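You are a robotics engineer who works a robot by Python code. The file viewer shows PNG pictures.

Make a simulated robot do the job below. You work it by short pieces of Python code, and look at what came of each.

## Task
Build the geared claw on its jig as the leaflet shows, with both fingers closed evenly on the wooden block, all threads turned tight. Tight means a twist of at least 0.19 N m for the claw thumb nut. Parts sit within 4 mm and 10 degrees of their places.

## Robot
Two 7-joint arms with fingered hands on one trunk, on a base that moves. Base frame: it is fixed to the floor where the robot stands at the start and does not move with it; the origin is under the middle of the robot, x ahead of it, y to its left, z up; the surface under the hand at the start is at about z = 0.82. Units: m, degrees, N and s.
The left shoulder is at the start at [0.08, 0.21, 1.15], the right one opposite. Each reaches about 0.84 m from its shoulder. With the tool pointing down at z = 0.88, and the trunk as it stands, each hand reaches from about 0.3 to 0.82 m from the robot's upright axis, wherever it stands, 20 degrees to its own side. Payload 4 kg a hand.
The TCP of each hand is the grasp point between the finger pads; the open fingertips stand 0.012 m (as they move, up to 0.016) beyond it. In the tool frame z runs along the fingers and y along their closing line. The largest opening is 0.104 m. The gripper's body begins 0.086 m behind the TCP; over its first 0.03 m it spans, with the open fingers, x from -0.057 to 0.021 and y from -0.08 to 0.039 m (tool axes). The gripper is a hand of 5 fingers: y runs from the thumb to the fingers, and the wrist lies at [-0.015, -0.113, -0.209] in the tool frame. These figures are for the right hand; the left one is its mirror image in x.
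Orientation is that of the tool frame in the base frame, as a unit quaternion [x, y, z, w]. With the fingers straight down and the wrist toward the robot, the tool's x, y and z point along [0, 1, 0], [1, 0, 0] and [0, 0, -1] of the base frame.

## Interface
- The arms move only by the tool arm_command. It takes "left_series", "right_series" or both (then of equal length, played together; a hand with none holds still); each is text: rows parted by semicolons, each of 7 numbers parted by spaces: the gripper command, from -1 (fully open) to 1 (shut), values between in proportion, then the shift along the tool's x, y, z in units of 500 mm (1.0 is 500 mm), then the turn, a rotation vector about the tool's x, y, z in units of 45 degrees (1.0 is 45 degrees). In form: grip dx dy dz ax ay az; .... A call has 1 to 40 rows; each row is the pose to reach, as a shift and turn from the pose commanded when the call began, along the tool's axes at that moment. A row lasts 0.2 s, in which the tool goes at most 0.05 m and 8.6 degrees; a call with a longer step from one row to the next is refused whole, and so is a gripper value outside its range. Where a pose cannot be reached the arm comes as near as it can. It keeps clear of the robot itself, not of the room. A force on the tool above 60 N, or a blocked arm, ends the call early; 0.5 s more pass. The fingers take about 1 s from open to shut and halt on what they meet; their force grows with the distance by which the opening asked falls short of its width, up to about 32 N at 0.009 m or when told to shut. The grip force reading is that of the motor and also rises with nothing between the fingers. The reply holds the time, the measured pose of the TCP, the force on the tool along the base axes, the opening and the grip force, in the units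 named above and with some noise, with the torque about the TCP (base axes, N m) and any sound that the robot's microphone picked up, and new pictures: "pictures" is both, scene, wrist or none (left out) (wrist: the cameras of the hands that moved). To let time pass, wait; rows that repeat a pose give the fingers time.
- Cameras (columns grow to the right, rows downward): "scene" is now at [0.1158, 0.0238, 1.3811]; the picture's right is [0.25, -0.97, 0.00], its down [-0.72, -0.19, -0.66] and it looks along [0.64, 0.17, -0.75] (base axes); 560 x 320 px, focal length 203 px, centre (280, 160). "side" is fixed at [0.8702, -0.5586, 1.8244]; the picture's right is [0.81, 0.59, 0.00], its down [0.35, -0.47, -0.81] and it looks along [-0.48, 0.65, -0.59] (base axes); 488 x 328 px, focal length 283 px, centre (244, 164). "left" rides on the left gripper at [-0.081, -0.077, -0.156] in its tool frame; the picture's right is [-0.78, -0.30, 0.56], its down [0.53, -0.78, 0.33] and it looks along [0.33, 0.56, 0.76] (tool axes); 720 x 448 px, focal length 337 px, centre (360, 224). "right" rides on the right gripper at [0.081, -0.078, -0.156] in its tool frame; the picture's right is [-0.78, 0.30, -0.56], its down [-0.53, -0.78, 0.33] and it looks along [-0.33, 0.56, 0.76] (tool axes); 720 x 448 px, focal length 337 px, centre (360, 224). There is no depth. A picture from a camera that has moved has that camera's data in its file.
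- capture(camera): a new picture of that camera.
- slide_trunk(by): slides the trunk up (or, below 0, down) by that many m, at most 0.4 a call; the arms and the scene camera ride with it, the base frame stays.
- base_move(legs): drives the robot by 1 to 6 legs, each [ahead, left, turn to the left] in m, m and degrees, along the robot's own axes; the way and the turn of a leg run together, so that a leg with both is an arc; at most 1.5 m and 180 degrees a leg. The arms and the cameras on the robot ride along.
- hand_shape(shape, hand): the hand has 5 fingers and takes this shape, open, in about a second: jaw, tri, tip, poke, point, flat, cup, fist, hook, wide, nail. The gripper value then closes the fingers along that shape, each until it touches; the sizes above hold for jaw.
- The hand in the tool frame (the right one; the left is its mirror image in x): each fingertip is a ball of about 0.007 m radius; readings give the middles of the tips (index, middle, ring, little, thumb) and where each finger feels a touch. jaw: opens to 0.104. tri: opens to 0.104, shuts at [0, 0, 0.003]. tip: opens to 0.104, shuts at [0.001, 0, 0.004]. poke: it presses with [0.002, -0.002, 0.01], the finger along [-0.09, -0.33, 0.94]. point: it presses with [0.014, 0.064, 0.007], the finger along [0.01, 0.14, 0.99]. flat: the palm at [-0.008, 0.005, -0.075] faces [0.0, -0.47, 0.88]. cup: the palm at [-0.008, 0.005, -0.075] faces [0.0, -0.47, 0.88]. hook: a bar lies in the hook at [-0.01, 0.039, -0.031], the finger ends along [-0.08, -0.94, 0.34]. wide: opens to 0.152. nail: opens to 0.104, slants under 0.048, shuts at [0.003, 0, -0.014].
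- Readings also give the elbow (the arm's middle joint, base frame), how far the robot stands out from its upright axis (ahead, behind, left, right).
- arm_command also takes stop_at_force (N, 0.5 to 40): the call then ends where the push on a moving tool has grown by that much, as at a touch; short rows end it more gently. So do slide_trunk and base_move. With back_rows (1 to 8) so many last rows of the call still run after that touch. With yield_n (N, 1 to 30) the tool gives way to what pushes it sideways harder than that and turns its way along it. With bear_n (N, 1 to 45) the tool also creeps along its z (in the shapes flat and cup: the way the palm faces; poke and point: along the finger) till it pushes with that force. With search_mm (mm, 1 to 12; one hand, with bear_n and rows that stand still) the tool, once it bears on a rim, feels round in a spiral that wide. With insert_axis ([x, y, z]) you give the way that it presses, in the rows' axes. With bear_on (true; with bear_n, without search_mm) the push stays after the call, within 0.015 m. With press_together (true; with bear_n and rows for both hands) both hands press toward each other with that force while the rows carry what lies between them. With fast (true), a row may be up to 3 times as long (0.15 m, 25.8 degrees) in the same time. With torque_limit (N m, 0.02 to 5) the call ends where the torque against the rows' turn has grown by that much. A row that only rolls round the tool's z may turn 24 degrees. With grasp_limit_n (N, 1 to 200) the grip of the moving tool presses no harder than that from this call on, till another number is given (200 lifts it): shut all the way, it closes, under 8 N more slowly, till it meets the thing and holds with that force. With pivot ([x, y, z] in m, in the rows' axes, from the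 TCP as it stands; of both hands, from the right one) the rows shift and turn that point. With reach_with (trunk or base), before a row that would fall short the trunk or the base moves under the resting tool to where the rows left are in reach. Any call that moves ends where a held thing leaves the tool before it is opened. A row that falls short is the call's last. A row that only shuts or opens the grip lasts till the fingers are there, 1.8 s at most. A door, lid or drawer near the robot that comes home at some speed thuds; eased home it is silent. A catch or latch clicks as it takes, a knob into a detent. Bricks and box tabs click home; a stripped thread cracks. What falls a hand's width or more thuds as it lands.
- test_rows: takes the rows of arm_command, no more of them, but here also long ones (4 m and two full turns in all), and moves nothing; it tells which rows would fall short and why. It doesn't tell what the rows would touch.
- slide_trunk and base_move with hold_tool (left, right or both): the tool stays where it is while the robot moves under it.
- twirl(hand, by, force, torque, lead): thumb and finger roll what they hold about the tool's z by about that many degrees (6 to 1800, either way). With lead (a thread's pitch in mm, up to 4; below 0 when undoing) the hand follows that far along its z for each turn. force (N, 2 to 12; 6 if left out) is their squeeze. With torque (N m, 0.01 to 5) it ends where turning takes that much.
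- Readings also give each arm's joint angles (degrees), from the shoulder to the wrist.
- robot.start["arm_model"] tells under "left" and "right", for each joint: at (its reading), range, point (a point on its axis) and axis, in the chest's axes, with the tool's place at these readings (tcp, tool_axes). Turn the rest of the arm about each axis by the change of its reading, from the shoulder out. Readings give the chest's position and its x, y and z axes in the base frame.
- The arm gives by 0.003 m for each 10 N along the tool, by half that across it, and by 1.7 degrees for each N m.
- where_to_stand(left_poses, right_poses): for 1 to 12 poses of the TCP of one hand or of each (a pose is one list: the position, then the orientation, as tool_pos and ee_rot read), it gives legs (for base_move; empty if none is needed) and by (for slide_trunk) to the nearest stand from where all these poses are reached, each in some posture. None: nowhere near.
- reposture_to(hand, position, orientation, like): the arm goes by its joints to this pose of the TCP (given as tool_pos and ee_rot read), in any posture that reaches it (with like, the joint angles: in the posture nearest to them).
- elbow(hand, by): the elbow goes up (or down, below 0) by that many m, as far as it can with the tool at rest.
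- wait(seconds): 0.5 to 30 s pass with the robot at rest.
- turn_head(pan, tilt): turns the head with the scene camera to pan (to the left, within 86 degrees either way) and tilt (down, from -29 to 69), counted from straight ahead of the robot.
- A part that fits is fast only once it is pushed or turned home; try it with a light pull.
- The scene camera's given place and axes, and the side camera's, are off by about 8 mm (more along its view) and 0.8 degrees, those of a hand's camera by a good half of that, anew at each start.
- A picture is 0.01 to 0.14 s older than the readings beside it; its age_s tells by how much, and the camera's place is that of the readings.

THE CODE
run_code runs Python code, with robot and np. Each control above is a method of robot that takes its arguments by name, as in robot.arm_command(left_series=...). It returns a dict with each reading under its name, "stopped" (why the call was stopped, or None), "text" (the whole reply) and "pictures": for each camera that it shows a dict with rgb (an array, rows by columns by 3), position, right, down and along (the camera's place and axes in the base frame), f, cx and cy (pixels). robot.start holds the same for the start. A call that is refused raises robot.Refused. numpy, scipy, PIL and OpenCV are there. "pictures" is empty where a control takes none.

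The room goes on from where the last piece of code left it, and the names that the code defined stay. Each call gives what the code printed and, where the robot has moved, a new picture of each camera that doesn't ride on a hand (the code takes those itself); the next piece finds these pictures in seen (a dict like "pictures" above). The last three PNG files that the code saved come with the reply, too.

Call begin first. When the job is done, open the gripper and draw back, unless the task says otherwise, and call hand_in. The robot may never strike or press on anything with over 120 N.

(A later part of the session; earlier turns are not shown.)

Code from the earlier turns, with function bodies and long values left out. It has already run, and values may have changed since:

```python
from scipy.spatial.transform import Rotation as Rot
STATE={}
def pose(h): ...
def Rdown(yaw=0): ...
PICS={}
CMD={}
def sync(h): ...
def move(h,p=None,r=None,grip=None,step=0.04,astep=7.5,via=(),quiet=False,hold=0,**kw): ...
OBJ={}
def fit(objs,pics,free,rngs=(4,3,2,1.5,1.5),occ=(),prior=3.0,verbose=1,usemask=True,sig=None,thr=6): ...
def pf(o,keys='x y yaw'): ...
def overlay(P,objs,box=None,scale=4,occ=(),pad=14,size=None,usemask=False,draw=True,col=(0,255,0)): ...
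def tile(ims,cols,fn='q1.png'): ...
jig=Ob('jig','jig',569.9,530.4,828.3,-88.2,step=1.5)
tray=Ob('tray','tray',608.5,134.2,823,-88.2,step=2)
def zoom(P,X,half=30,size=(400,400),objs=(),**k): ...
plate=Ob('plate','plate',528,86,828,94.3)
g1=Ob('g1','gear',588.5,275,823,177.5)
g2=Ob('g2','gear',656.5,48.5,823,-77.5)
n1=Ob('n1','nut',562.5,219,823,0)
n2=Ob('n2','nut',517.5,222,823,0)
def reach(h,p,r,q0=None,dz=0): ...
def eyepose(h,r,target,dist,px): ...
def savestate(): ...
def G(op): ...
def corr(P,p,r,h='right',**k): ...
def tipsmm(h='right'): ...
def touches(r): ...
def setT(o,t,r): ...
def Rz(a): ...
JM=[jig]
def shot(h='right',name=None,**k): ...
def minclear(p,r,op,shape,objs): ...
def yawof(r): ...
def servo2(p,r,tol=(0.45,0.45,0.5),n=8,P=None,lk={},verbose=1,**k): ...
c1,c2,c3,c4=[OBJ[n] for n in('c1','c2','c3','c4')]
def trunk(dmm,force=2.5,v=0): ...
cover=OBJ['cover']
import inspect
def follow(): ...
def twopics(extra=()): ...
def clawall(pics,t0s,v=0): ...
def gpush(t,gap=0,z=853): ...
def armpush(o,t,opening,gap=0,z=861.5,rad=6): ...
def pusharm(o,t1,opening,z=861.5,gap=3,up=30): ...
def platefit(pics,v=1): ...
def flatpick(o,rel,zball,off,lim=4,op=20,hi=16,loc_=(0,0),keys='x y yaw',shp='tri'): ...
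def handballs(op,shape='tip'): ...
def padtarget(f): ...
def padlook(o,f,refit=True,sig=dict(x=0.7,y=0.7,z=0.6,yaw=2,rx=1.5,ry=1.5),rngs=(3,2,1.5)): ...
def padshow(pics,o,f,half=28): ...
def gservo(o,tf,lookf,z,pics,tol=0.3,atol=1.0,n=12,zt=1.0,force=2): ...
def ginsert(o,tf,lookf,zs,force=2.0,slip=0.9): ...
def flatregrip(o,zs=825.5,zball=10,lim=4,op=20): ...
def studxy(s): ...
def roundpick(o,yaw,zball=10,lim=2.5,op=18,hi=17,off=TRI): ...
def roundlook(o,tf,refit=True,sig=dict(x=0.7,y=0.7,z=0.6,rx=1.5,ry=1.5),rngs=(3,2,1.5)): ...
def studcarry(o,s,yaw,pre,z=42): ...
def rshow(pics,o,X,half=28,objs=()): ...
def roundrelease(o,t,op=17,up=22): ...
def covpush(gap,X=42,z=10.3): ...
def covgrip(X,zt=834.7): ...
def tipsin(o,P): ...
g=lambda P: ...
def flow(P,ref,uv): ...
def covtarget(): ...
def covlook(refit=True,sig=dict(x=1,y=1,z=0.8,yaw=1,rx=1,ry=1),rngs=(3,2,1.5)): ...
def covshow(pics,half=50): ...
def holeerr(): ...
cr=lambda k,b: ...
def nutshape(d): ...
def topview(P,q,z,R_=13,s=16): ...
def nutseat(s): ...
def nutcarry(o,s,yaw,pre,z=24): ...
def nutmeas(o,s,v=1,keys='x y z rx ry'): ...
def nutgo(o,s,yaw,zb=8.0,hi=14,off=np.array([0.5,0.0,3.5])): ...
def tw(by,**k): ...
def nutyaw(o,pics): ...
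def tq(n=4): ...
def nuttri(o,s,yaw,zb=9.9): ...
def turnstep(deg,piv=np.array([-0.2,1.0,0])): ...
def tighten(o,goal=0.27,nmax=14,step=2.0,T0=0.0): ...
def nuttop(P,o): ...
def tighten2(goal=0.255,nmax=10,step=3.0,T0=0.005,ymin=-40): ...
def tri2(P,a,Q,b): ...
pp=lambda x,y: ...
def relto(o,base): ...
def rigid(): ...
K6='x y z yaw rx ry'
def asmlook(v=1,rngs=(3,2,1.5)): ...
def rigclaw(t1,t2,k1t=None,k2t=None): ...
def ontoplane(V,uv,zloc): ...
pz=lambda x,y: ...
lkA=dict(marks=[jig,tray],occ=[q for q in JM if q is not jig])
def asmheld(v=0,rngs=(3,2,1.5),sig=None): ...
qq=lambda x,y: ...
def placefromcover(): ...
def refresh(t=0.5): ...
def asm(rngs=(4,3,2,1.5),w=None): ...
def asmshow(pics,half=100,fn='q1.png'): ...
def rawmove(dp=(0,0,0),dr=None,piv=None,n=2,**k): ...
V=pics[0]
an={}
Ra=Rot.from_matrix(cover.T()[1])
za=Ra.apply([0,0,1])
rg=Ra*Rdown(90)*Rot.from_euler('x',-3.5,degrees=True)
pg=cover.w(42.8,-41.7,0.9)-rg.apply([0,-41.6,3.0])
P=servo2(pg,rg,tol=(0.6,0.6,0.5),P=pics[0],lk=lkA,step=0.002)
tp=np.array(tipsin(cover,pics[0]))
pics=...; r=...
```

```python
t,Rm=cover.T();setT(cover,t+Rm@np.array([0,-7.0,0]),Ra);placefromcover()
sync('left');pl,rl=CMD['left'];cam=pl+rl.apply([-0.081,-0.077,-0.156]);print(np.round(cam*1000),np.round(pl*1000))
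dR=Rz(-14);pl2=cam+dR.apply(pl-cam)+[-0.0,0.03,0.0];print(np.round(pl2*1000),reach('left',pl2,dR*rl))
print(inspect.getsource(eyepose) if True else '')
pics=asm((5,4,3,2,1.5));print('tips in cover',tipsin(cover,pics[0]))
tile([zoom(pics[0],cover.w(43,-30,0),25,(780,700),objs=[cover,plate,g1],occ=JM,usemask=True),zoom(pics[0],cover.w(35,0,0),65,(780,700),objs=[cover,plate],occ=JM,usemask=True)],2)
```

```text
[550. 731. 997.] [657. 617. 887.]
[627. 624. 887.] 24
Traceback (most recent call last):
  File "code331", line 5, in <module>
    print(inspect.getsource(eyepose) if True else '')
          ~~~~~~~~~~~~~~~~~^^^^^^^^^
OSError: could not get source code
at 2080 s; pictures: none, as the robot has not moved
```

```python
move('left',pl2,dR*rl,step=0.015,hold=1,quiet=True)
pics=asm((5,4,3,2,1.5));print('tips in cover',tipsin(cover,pics[0]))
tile([zoom(V,cover.w(43,-30,0),25,(780,700),objs=[cover,plate,g1],occ=JM,usemask=True) for V in pics],2)
tile([zoom(V,cover.w(35,0,0),70,(780,700),objs=[cover,plate],occ=JM,usemask=True) for V in pics],2,'q2.png')
print('plate corners',[np.round(plate.w(x,y,0),1).tolist() for x in(-10,88) for y in(-29.6,29.6)],'CoM',np.round(plate.w(46,0,12),1))
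```

```text
plate [ 528.9  562.6  835.4 -121.     1.1  -12.2] fit 1121 0.23 F [-0.82, -0.17, -0.07] T [0.03, 0.03, 0.0] gf 0.1 vp-meas [-1.1  1.2  1.4] 
   tips [[9.3, 41.8, 4.2], [-8.6, 41.7, 4.4], [-0.1, -44.5, 3.1]] in plate [[40.7, 48.7, 22.6], [58.6, 47.9, 22.8], [46.9, -37.8, 18.4]] []
tips in cover [[33.8, 49.0, 3.7], [51.7, 48.7, 3.7], [42.1, -37.4, -0.0]]
plate corners [[509.1, 586.5, 831.6], [558.8, 555.9, 841.7], [459.9, 502.6, 819.3], [509.6, 472.0, 829.4]] CoM [503.3 523.  841.4]
at 2082 s; pictures: scene, side, q1.png, q2.png
```

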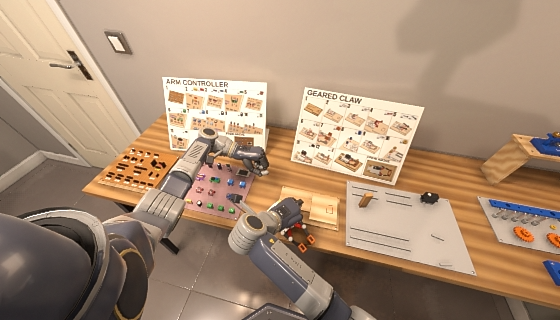

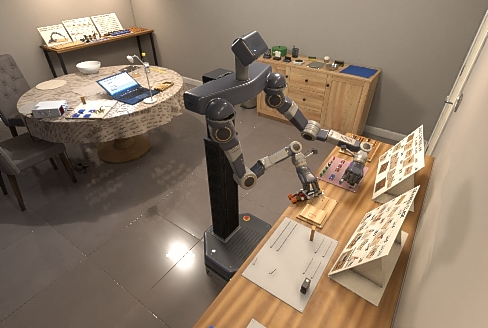

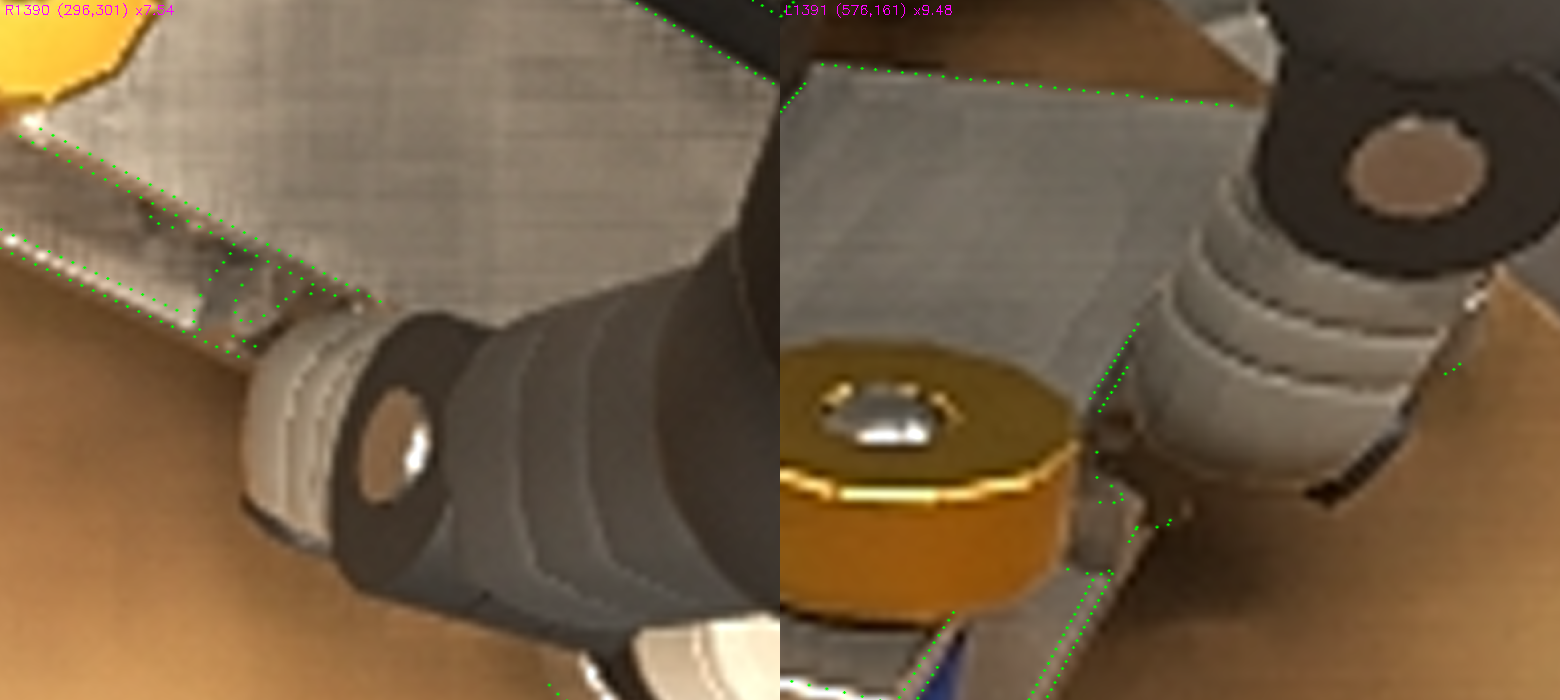

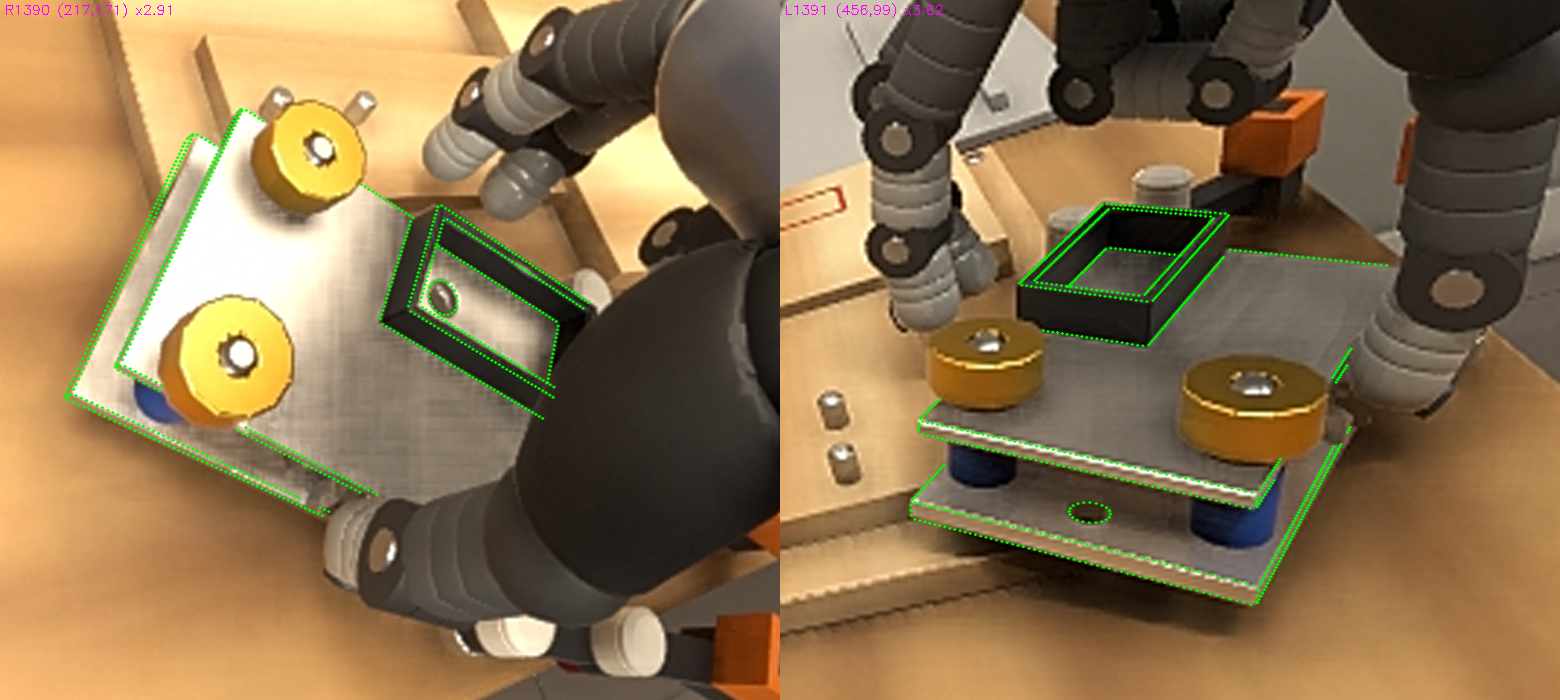

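```python
V=PICS['R1374']
def onzz(V,uv,z):
    d=V['along']+V['right']*(uv[0]-V['cx'])/V['f']+V['down']*(uv[1]-V['cy'])/V['f'];c=V['position']*1000;return c+d*(z-c[2])/d[2]
print('bench edge',[np.round(onzz(V,pp(*u),822),1) for u in((0,682),(340,738),(1100,860))])
u=cover.T()[1][:,1].copy();u[2]=0;u/=np.linalg.norm(u)
for i in range(3):
    r=move('right',CMD['right'][0]+u*0.0045+[0,0,0.0003],step=0.0015,stop_at_force=4,hold=1,quiet=True);print(r['right_force'],r.get('stopped'),touches(r),tipsmm())
    t,Rm=cover.T();setT(cover,t+u*(3.5 if i==0 else 4.5),Rot.from_matrix(Rm));placefromcover()
    pics=asm((4,3,2,1.5));print('tips in cover',tipsin(cover,pics[0]))
    if r.get('stopped'): break
tile([zoom(V,cover.w(35,0,0),70,(780,700),objs=[cover,plate],occ=JM,usemask=True) for V in pics],2)
```

```text
bench edge [array([437.4, 608.6, 822. ]), array([439.7, 523.9, 822. ]), array([453.3,  95.3, 822. ])]
[-1.1, -0.3, 0.5] None [] [[9.3, 41.8, 4.2], [-8.6, 41.7, 4.4], [-0.1, -44.5, 3.1]]
plate [ 530.6  560.5  835.8 -121.1    1.2  -12.4] fit 1127 0.24 F [-0.63, 0.58, 0.25] T [0.01, -0.03, -0.04] gf 0.1 vp-meas [ 0.1  0.4 -0.8] 
   tips [[9.3, 41.8, 4.2], [-8.6, 41.7, 4.4], [-0.1, -44.5, 3.1]] in plate [[40.5, 49.9, 23.0], [58.4, 49.1, 23.2], [46.7, -36.6, 19.1]] []
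tips in cover [[33.6, 50.2, 4.1], [51.5, 49.9, 4.2], [41.9, -36.2, 0.7]]
[-0.4, -0.1, 0.1] None [] [[9.3, 41.8, 4.2], [-8.6, 41.7, 4.4], [-0.1, -44.5, 3.1]]
plate [ 534.1  557.   836.5 -121.9    1.2  -12. ] fit 1091 0.23 F [-0.51, 0.12, -0.35] T [0.02, 0.03, 0.01] gf 0.1 vp-meas [-1.1  0.8  1.5] 
   tips [[9.3, 41.8, 4.2], [-8.6, 41.7, 4.4], [-0.1, -44.5, 3.1]] in plate [[38.4, 49.4, 22.6], [56.3, 48.9, 22.8], [45.8, -36.9, 18.1]] []
tips in cover [[31.4, 49.6, 3.8], [49.3, 49.6, 3.7], [41.0, -36.5, -0.3]]
[-0.9, 0.8, 0.9] None [] [[9.3, 41.8, 4.2], [-8.6, 41.7, 4.4], [-0.1, -44.5, 3.1]]
plate [ 537.7  553.5  837.4 -123.5    1.1  -11.2] fit 1043 0.29 F [-0.82, 0.63, -0.5] T [0.02, -0.01, 0.0] gf 0.1 vp-meas [0.3 0.7 0.6] 
   tips [[9.3, 41.8, 4.2], [-8.6, 41.7, 4.4], [-0.1, -44.5, 3.1]] in plate [[36.9, 49.8, 21.1], [54.8, 49.8, 21.0], [46.7, -36.3, 15.6]] []
tips in cover [[29.9, 49.9, 2.2], [47.8, 50.4, 2.0], [41.9, -35.9, -2.8]]
at 2090 s; pictures: scene, side, q1.png
```

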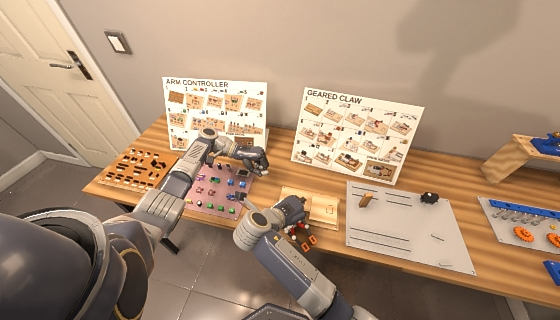

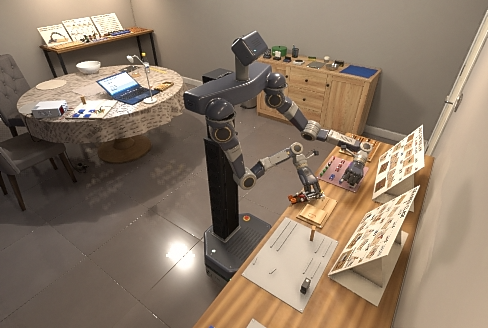

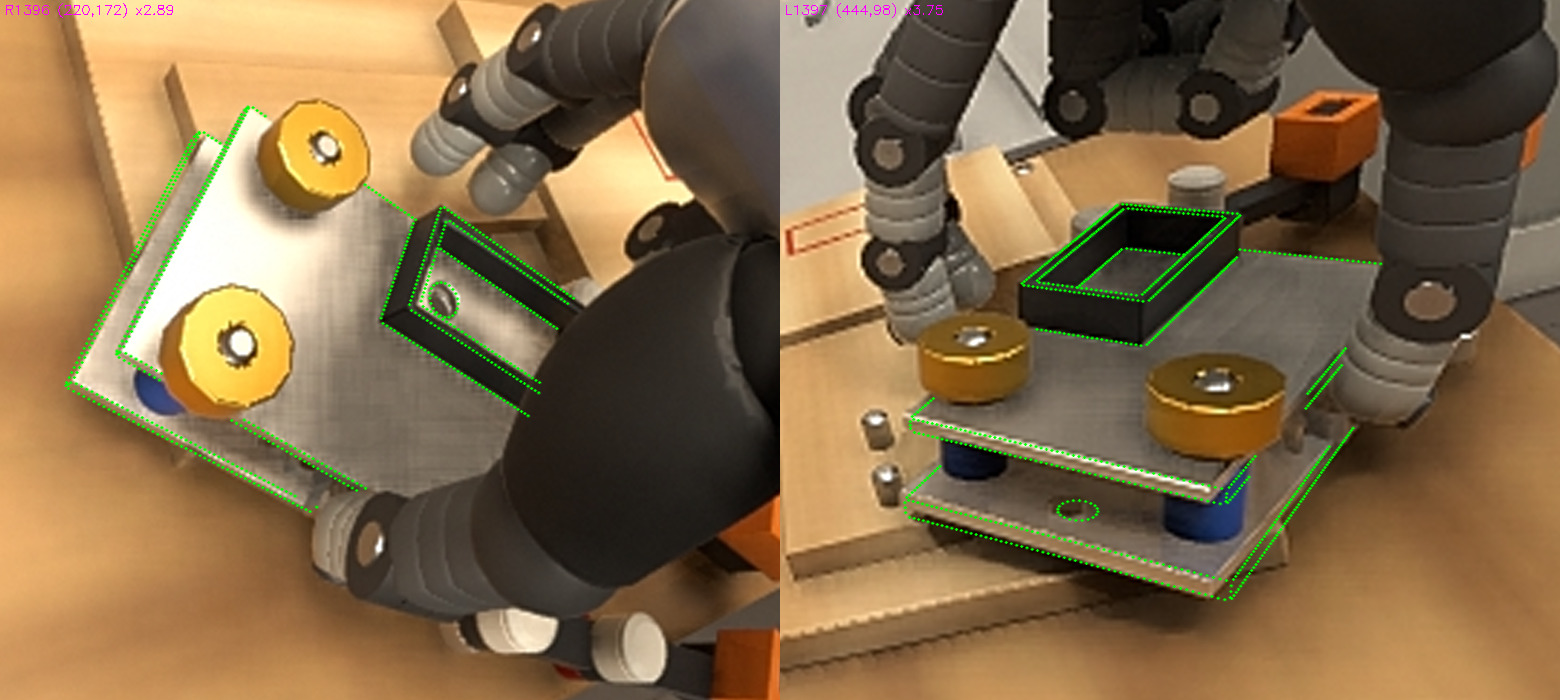

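```python
import inspect
pics=asm()
asmshow(pics)
from PIL import Image
Image.fromarray(pics[0]['rgb']).save('q2.png');Image.fromarray(pics[1]['rgb']).save('q3.png')
print(tipsin(cover,pics[0]))
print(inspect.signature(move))
```

```text
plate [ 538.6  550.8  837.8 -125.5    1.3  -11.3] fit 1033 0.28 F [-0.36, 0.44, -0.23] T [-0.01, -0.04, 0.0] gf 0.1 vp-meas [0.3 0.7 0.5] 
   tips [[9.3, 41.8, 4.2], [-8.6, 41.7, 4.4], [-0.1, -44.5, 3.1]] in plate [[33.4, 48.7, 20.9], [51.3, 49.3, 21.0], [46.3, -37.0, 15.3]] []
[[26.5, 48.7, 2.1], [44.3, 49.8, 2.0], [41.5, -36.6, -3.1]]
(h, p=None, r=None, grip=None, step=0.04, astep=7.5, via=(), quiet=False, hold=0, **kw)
at 2092 s; pictures: scene, side, q1.png, q2.png, q3.png
```

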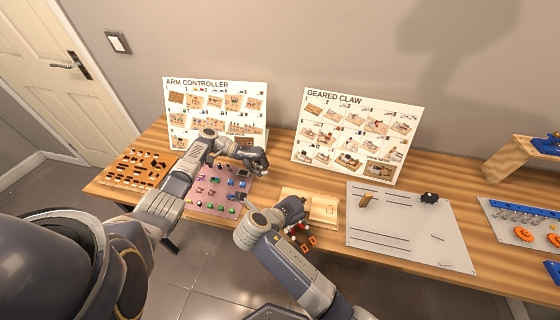

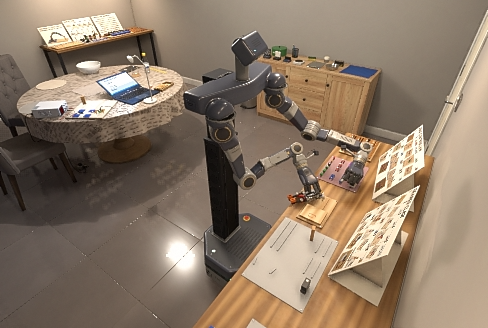

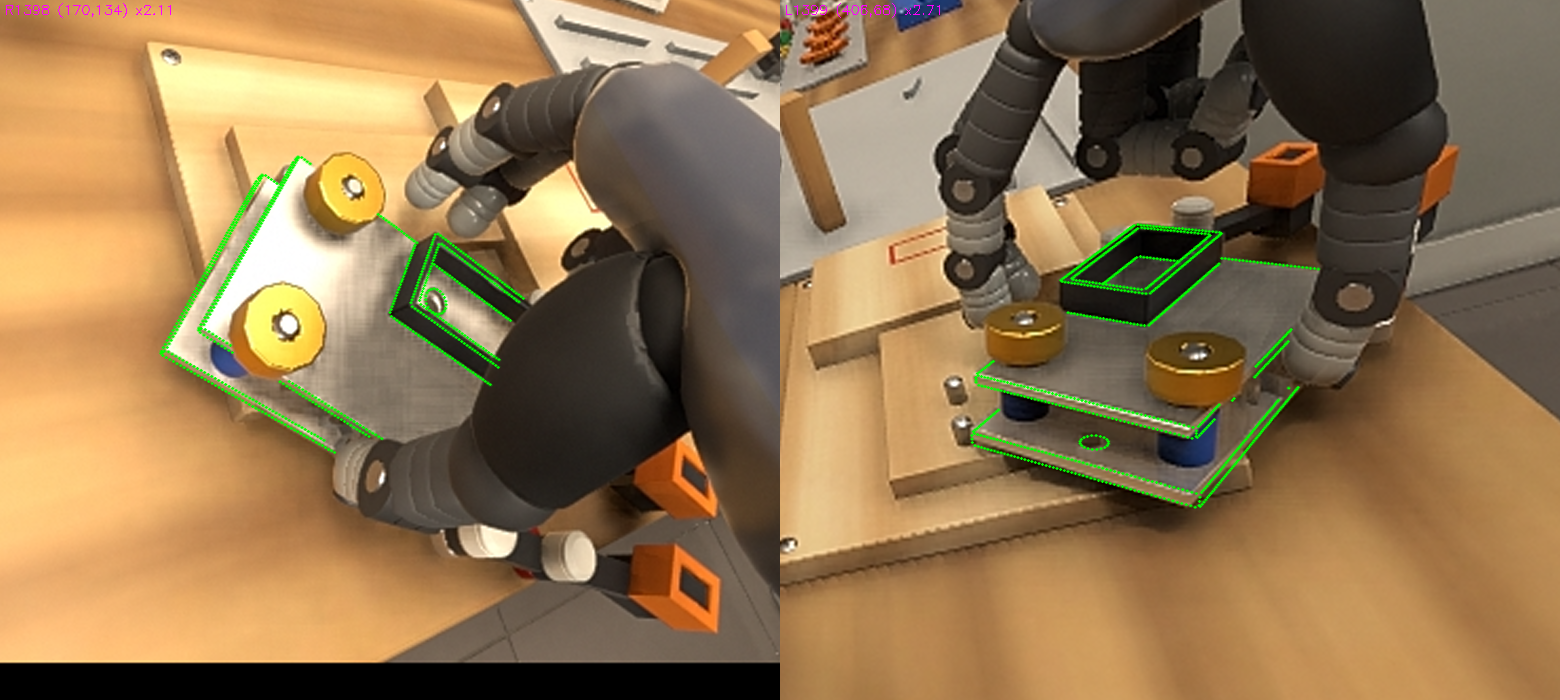

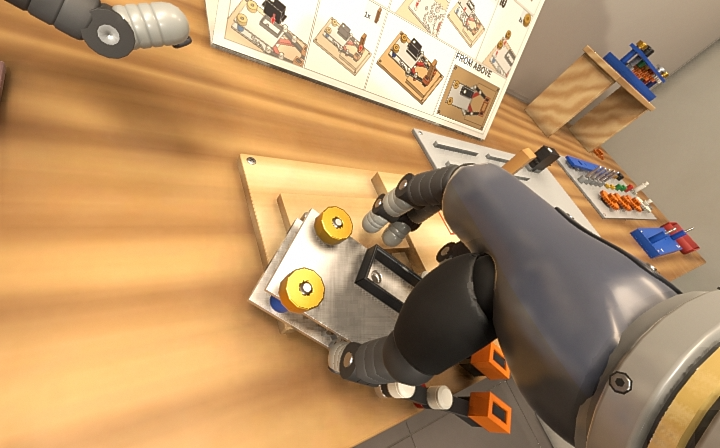

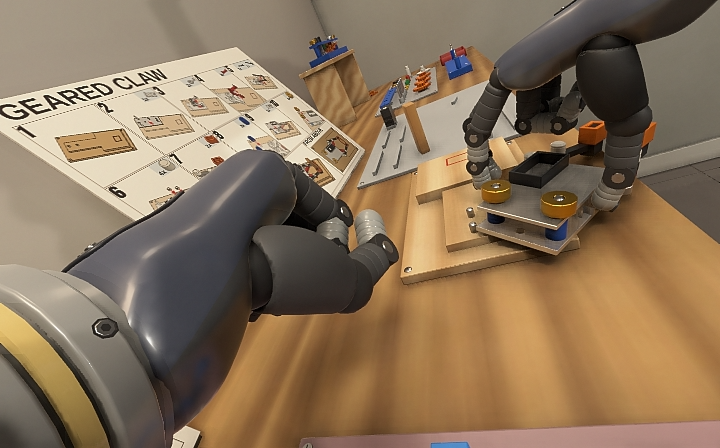

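```python
from scipy.spatial.transform import Rotation as Rot
t,Rm=cover.T();Ra=Rot.from_matrix(Rm)
rg=Ra*Rdown(90)*Rot.from_euler('x',-3.5,degrees=True)
pg=cover.w(42.8,-41.7,0.9)-rg.apply([0,-41.6,3.0])
p0,r0=pose('right');print(p0*1000,pg,np.degrees((r0.inv()*rg).as_rotvec()), (pg-p0*1000)@Rm)
move('right',pg/1000,rg,step=0.004,hold=2)
pics=asm();print(tipsin(cover,pics[0]));asmshow(pics)
```

```text
[514.5 509.5 854. ] [505.5182 511.3838 855.8578] [0.932  0.0561 3.7361] [ 3.5627 -7.8992  3.5472]
R t=2093 p=[0.5046 0.514  0.8555] yaw=-38.2 z=[ 0.236 -0.03  -0.971] F=[0.4, -0.2, 0.0] T=[0.01, 0.03, 0.02] op=0.0671 gf=0.1
plate [ 539.   547.9  837.  -126.8    1.1  -11.6] fit 1238 0.23 F [-0.04, 0.13, 0.3] T [0.01, 0.01, 0.01] gf 0.0 vp-meas [-1.5 -0.2  0.8] 
   tips [[9.3, 41.8, 4.2], [-8.6, 41.7, 4.4], [0.3, -43.0, 2.7]] in plate [[36.3, 37.2, 24.7], [54.2, 37.0, 24.8], [44.9, -47.7, 21.7]] []
[[29.7, 37.3, 5.9], [47.6, 37.6, 5.9], [40.4, -47.3, 3.4]]
at 2094 s; pictures: scene, side, q1.png
```

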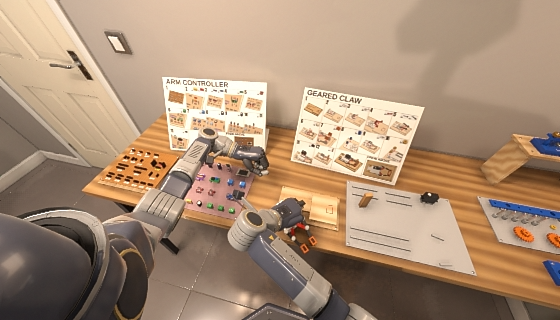

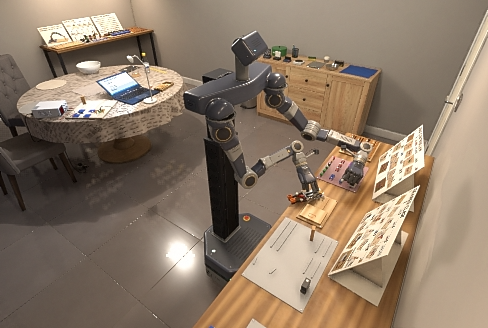

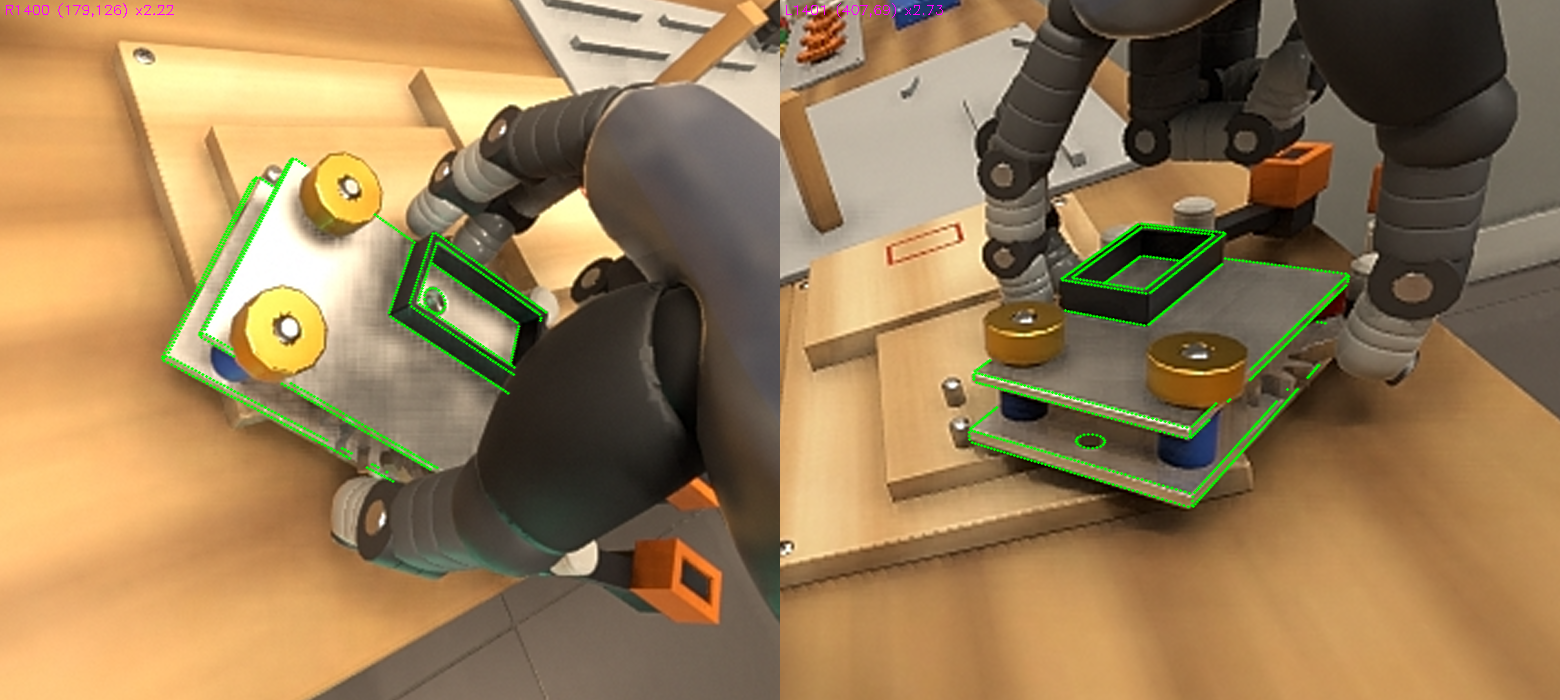

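```python
P,Q=pics
v0=dict(cover.v)
for V in (P,Q):
    cover.v.update(v0)
    res=fit([cover],[V],pf(cover,K6),occ=[n1,n2],thr=4,rngs=(3,2,1.5),verbose=0)
    print(V['name'] if 'name' in V else '',res[0],round(float(res[1]),2),np.round([cover.v[k] for k in K6.split()],1),tipsin(cover,P))
cover.v.update(v0)
```

```text
R1400 600 0.27 [ 533.1  541.6  852.6 -128.5   -0.7  -12. ] [[29.2, 36.7, 6.7], [47.1, 37.0, 6.4], [40.0, -47.9, 5.5]]
L1401 659 0.2 [ 532.6  543.3  854.7 -128.2    0.6  -11.4] [[30.5, 37.6, 5.7], [48.4, 37.8, 5.6], [41.2, -47.0, 2.8]]
at 2094 s; pictures: none, as the robot has not moved
```

```python
for k,v in zip(K6.split(),(532.8,542.5,853.6,-128.3,0,-11.7)): cover.v[k]=v
placefromcover()
t,Rm=cover.T();Ra=Rot.from_matrix(Rm)
rg=Ra*Rdown(90)*Rot.from_euler('x',-2.5,degrees=True)
pg=cover.w(44.4,-42.3,1.5)-rg.apply([0.3,-43.0,2.7])
print(P['vp']*1000,pg,np.degrees((P['vr'].inv()*rg).as_rotvec()),(pg-P['vp']*1000)@Rm)
corr(P,pg,rg,step=0.003)
def two():
    w=refresh();mv=[q for q in JM if q is not jig]
    P=shot(marks=[jig,tray],occ=mv,verbose=0);Q=shot('left',marks=[jig,tray],occ=mv,verbose=0)
    v0=dict(cover.v);out=[]
    for V in (P,Q):
        cover.v.update(v0)
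        res=fit([cover],[V],pf(cover,K6),occ=[n1,n2],thr=4,rngs=(4,3,2,1.5),verbose=0)
        out.append([cover.v[k] for k in K6.split()])
        print('  ',res[0],round(float(res[1]),2),np.round(out[-1],1),tipsin(cover,P))
    for k,v in zip(K6.split(),np.mean(out,0)): cover.v[k]=v
    placefromcover()
    print('F',w['right_mean force'],'T',w['right_ft_torque'],'gf',w['right_grasp_force'],'op',w['right_opening'],'tips',tipsmm(),touches(w))
    return [P,Q]
pics=two();asmshow(pics)
```

```text
[503.216  513.9827 856.3318] [504.8559 507.085  854.015 ] [-0.0506  0.1389  1.1145] [ 4.7091  5.1666 -2.6012]
   581 0.32 [ 533.4  541.7  852.2 -128.5   -0.8  -12.1] [[34.4, 42.5, 3.1], [52.3, 42.5, 2.7], [43.5, -42.3, 1.9]]
   625 0.2 [ 532.7  543.8  855.  -128.2    0.7  -11.5] [[36.0, 43.8, 1.7], [53.9, 43.7, 1.6], [45.0, -41.0, -1.3]]
F [-0.04, -0.03, 0.01] T [0.0, -0.02, 0.03] gf 0.0 op 0.0671 tips [[9.3, 41.8, 4.2], [-8.6, 41.7, 4.4], [0.3, -43.0, 2.7]] []
at 2095 s; pictures: scene, side, q1.png
```

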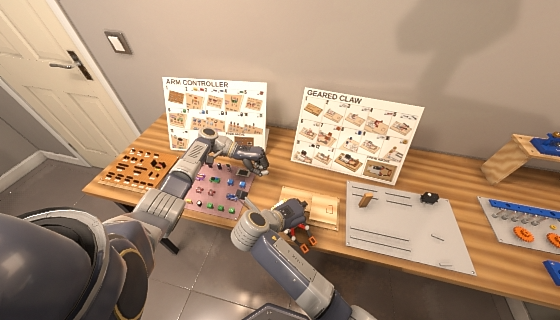

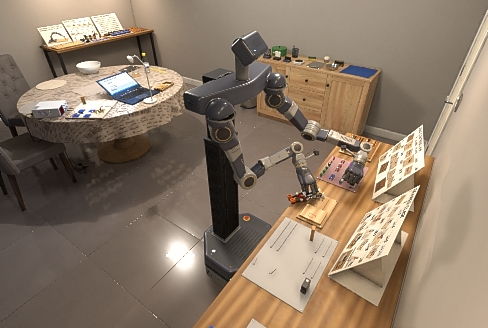

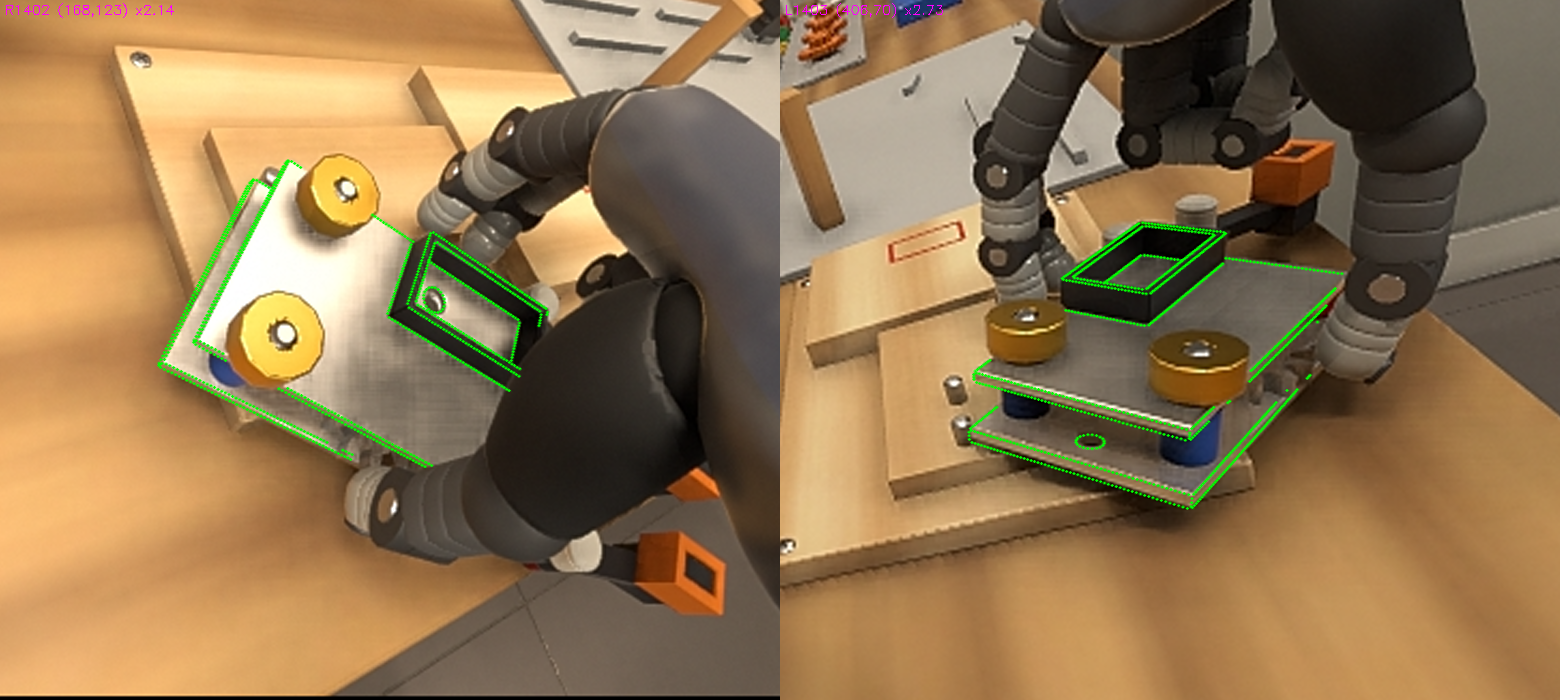

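```python
trunk(1.5,None)
def gstep(op,**k):
    r=move('right',grip=G(op),quiet=True,**k);w=refresh()
    print(op,'op',w['right_opening'],'gf',w['right_grasp_force'],'F',w['right_mean force'],'tips',tipsmm(),touches(w))
    return w
for op in (62,58.5):
    w=gstep(op)
    if abs(tipsmm()[2][1]+tipsmm()[0][1])>4: break
pics=two();asmshow(pics)
```

```text
62 op 0.0616 gf 0.1 F [0.23, 0.48, 0.36] tips [[9.3, 38.0, 3.8], [-9.0, 37.5, 4.4], [0.2, -39.9, 3.3]] []
58.5 op 0.0577 gf 0.1 F [-0.06, 0.06, 0.02] tips [[9.3, 36.4, 4.2], [-8.2, 36.5, 3.7], [-0.1, -36.7, 2.9]] []
   547 0.31 [ 533.4  539.9  852.3 -128.6   -0.7  -11.6] [[32.5, 36.2, 4.8], [50.0, 36.4, 5.1], [42.1, -36.8, 3.2]]
   571 0.19 [ 532.9  541.9  854.8 -128.4    0.6  -11.1] [[34.0, 37.3, 3.5], [51.5, 37.4, 4.0], [43.6, -35.7, 0.5]]
F [0.23, 0.34, 0.21] T [0.0, -0.02, -0.03] gf 0.1 op 0.0577 tips [[9.3, 36.4, 4.2], [-8.2, 36.5, 3.7], [-0.1, -36.7, 2.9]] []
at 2099 s; pictures: scene, side, q1.png
```

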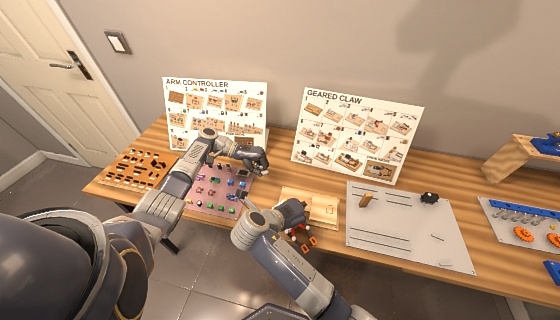

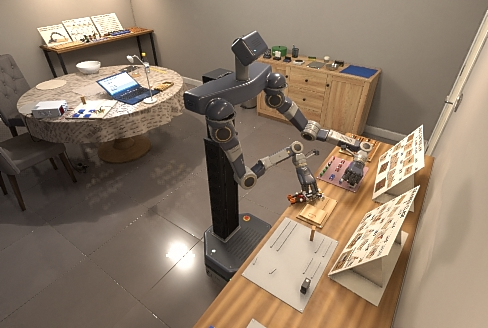

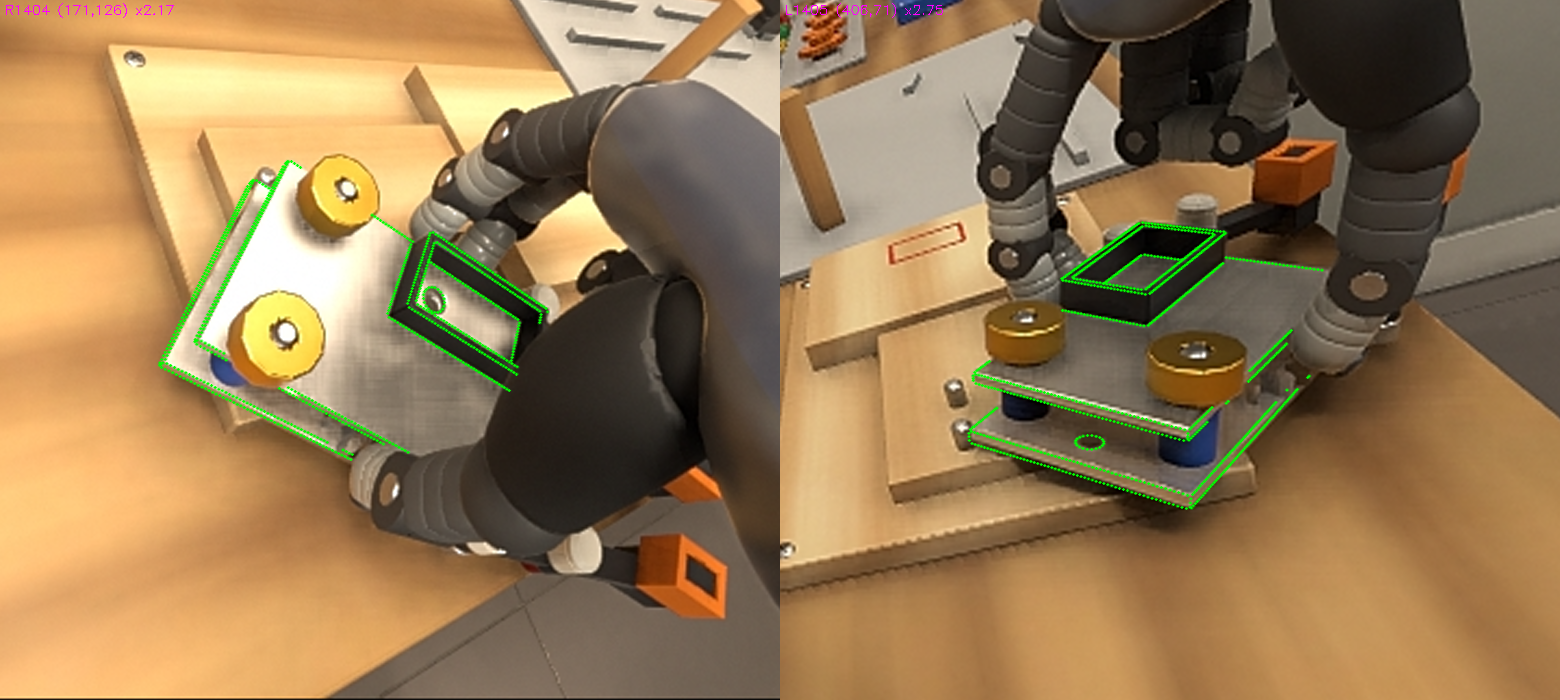

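```python
w=gstep(55)
if abs(tipsmm()[2][1]+tipsmm()[0][1])<4: w=gstep(51.8)
pics=two();asmshow(pics)
```

```text
55 op 0.0559 gf 0.1 F [-0.49, 0.04, 0.07] tips [[9.4, 34.5, 4.2], [-9.3, 34.9, 3.7], [0.0, -36.1, 3.1]] []
51.8 op 0.0471 gf 0.8 F [-3.54, -1.6, 8.62] tips [[9.7, 31.5, 3.6], [-8.6, 32.1, 3.4], [-0.4, -27.1, 2.1]] []
   504 0.39 [ 532.   544.2  854.5 -126.5   -1.1  -11.9] [[36.4, 34.2, 5.8], [53.1, 35.2, 5.2], [43.0, -34.2, 5.3]]
   606 0.23 [ 532.   545.4  854.2 -124.8    0.6  -11.1] [[38.1, 33.8, 7.6], [54.9, 34.4, 7.3], [42.9, -34.7, 5.2]]
F [-2.75, -0.34, 9.3] T [0.02, 0.14, 0.0] gf 0.1 op 0.0518 tips [[8.8, 32.9, 3.9], [-7.9, 34.5, 4.2], [-0.2, -35.2, 2.7]] []
at 2103 s; pictures: scene, side, q1.png
```

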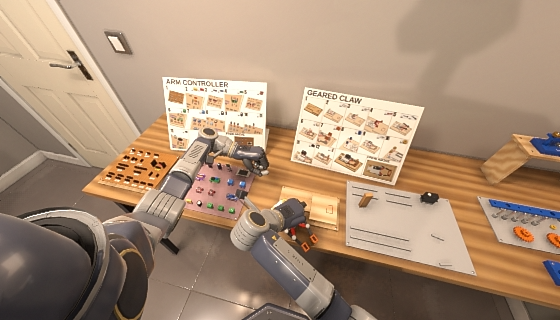

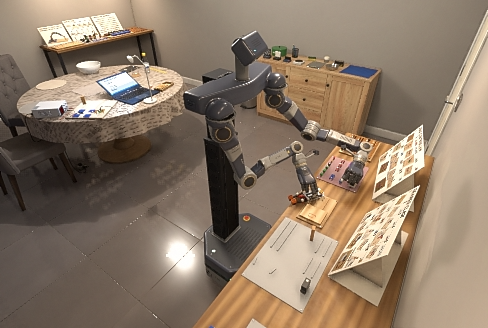

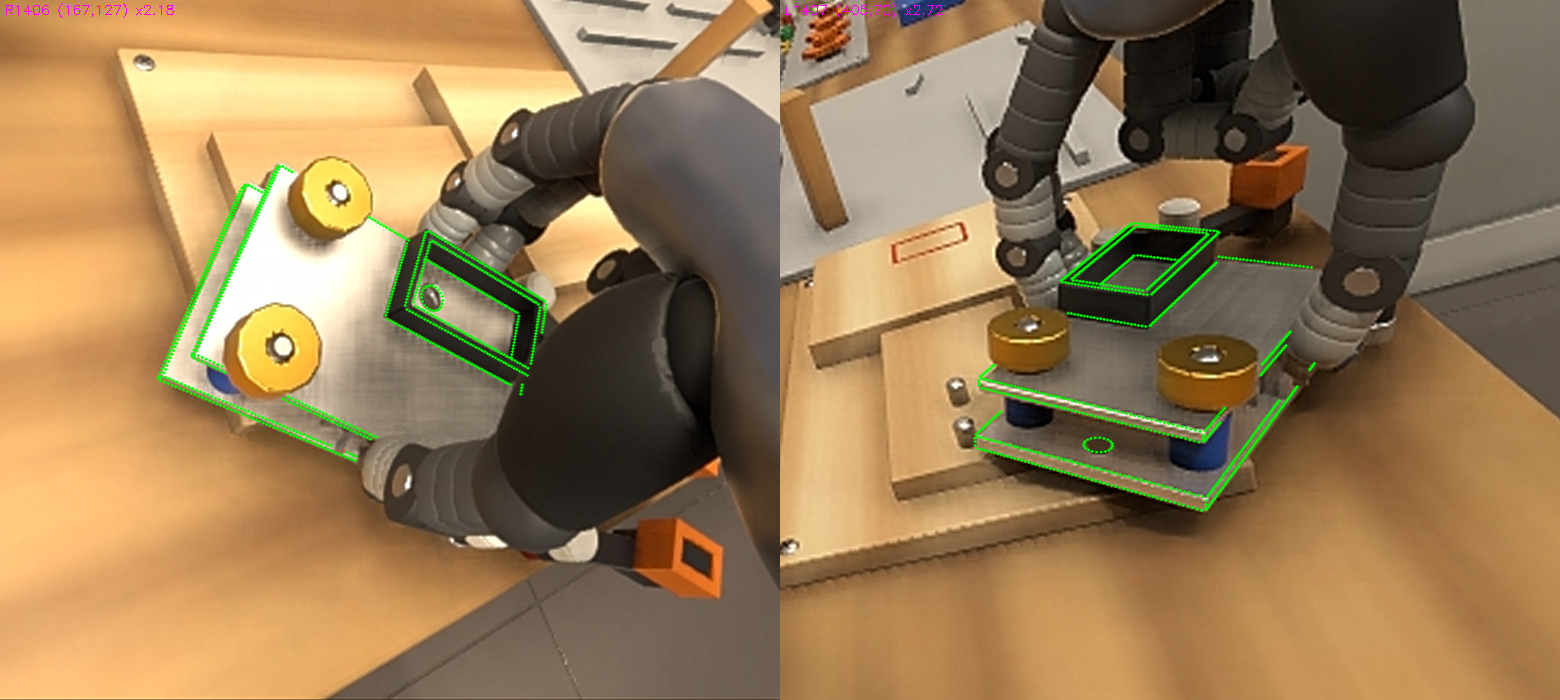

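```python
for i in range(5):
    w=refresh()
    print('op',w['right_opening'],'gf',w['right_grasp_force'],'F',w['right_mean force'],w['right_force'],w['right_ft_torque'],'tips',tipsmm(),touches(w))
print(w['text'])
```

```text
op 0.0535 gf 0.1 F [-0.69, 0.2, 1.56] [0.0, 0.2, 1.4] [0.03, -0.01, 0.04] tips [[8.8, 32.9, 3.9], [-7.9, 34.5, 4.2], [0.5, -36.3, 2.4]] []
op 0.0535 gf 0.0 F [-0.29, -0.33, 1.5] [-1.0, -0.3, 0.3] [-0.02, 0.03, 0.0] tips [[8.8, 32.9, 3.9], [-7.9, 34.5, 4.2], [0.5, -36.3, 2.4]] []
op 0.0535 gf 0.0 F [-0.92, 0.57, 1.46] [-0.4, -0.3, 2.4] [0.02, 0.0, -0.01] tips [[9.2, 33.8, 4.5], [-7.9, 34.5, 4.2], [0.5, -36.3, 2.4]] []
op 0.0535 gf 0.0 F [-0.52, 0.09, 1.19] [-0.8, 0.1, 0.7] [0.01, 0.0, 0.03] tips [[9.2, 33.8, 4.5], [-7.9, 34.5, 4.2], [0.5, -36.3, 2.4]] []
op 0.0535 gf 0.0 F [-0.93, -0.13, 1.49] [0.0, 0.8, 1.6] [0.03, 0.01, -0.02] tips [[9.2, 33.8, 4.5], [-7.9, 34.5, 4.2], [0.5, -36.3, 2.4]] []
clock: 2105.5
left_tool_pos: [0.6248, 0.6226, 0.8864]
left_ee_rot: [0.946, 0.117, -0.108, 0.282]
left_force: [0.3, -1.4, 0.3]
left_mean force: [-0.28, -0.49, -0.17]
left_ft_torque: [0.02, 0.0, 0.0]
left_opening: 0.0001
left_grasp_force: 0.0
left_shape: fist
left_fingertips: [[-0.006, -0.0051, -0.0584], [0.0096, -0.0076, -0.0569], [0.0246, -0.0105, -0.062], [0.0371, -0.0096, -0.067], [-0.0203, 0.0168, -0.0192]]
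left_joint angles: [34.9, 49.0, -40.3, 36.8, 98.5, -93.1, -85.7]
left_elbow: [0.3393, 0.7865, 1.0351]
right_tool_pos: [0.5045, 0.506, 0.8556]
right_ee_rot: [0.894, 0.431, 0.103, 0.063]
right_force: [0.0, 0.8, 1.6]
right_mean force: [-0.93, -0.13, 1.49]
right_ft_torque: [0.03, 0.01, -0.02]
right_opening: 0.0535
right_grasp_force: 0.0
right_shape: tri
right_fingertips: [[0.0092, 0.0338, 0.0045], [-0.0079, 0.0345, 0.0042], [-0.0249, -0.0074, -0.0547], [-0.0368, -0.0079, -0.0621], [0.0005, -0.0363, 0.0024]]
right_joint angles: [-48.8, 23.4, -16.5, 78.0, -43.6, -101.1, 95.7]
right_elbow: [0.2362, 0.3056, 0.9598]
trunk travel left (down, up): [-0.618, 0.222]
robot x, y, heading: [0.0843, 0.4428, -0.7]
stands out: [0.615, 0.27, 0.446, 0.3]
chest position: [0.0888, 0.4465, 1.2439]
chest axes: [[0.9999, -0.0106, -0.0022], [0.0106, 0.9999, -0.0012], [0.0022, 0.0012, 1.0]]
head pan, tilt: [14.7, 48.4]
at 2105 s; pictures: scene, side
```

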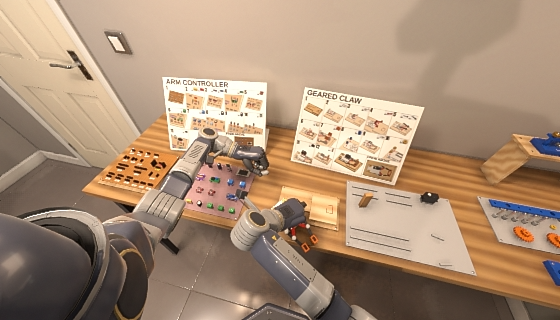

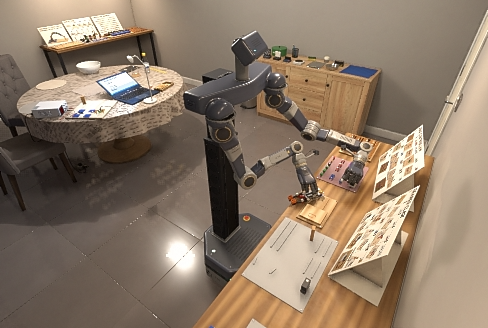

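```python
pics=two()
P,Q=pics
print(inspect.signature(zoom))
T=P['vp']*1000+P['vr'].apply(np.array(STATE['right_fingertips'])[[0,1,4]]*1000)
tile([zoom(Q,T[2],32,(760,700)),zoom(Q,T[0],32,(760,700)),zoom(P,T[2],32,(760,700)),zoom(P,T[0],32,(760,700))],2,'q1.png')
for o in (g1,g2): print(o.v, relto(o,plate) if 0 else '')
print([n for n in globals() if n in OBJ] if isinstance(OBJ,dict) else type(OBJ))
```

```text
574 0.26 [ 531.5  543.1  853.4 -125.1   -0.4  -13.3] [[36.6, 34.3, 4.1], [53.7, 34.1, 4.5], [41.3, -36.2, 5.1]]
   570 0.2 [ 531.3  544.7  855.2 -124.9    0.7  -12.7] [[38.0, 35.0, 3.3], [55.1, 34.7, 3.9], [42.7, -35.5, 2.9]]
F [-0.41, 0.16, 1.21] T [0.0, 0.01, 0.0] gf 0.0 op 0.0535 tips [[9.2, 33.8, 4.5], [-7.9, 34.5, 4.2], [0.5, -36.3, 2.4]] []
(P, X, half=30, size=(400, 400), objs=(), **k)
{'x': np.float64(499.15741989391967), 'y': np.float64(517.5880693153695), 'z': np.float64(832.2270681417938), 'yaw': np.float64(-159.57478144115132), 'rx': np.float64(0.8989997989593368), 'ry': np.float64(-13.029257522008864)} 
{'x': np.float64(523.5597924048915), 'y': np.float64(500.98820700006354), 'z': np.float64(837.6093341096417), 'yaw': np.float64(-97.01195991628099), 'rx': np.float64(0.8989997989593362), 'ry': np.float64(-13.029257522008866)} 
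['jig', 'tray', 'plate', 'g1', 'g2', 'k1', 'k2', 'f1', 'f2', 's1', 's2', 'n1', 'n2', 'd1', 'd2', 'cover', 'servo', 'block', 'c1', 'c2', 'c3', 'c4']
at 2106 s; pictures: scene, side, q1.png
```

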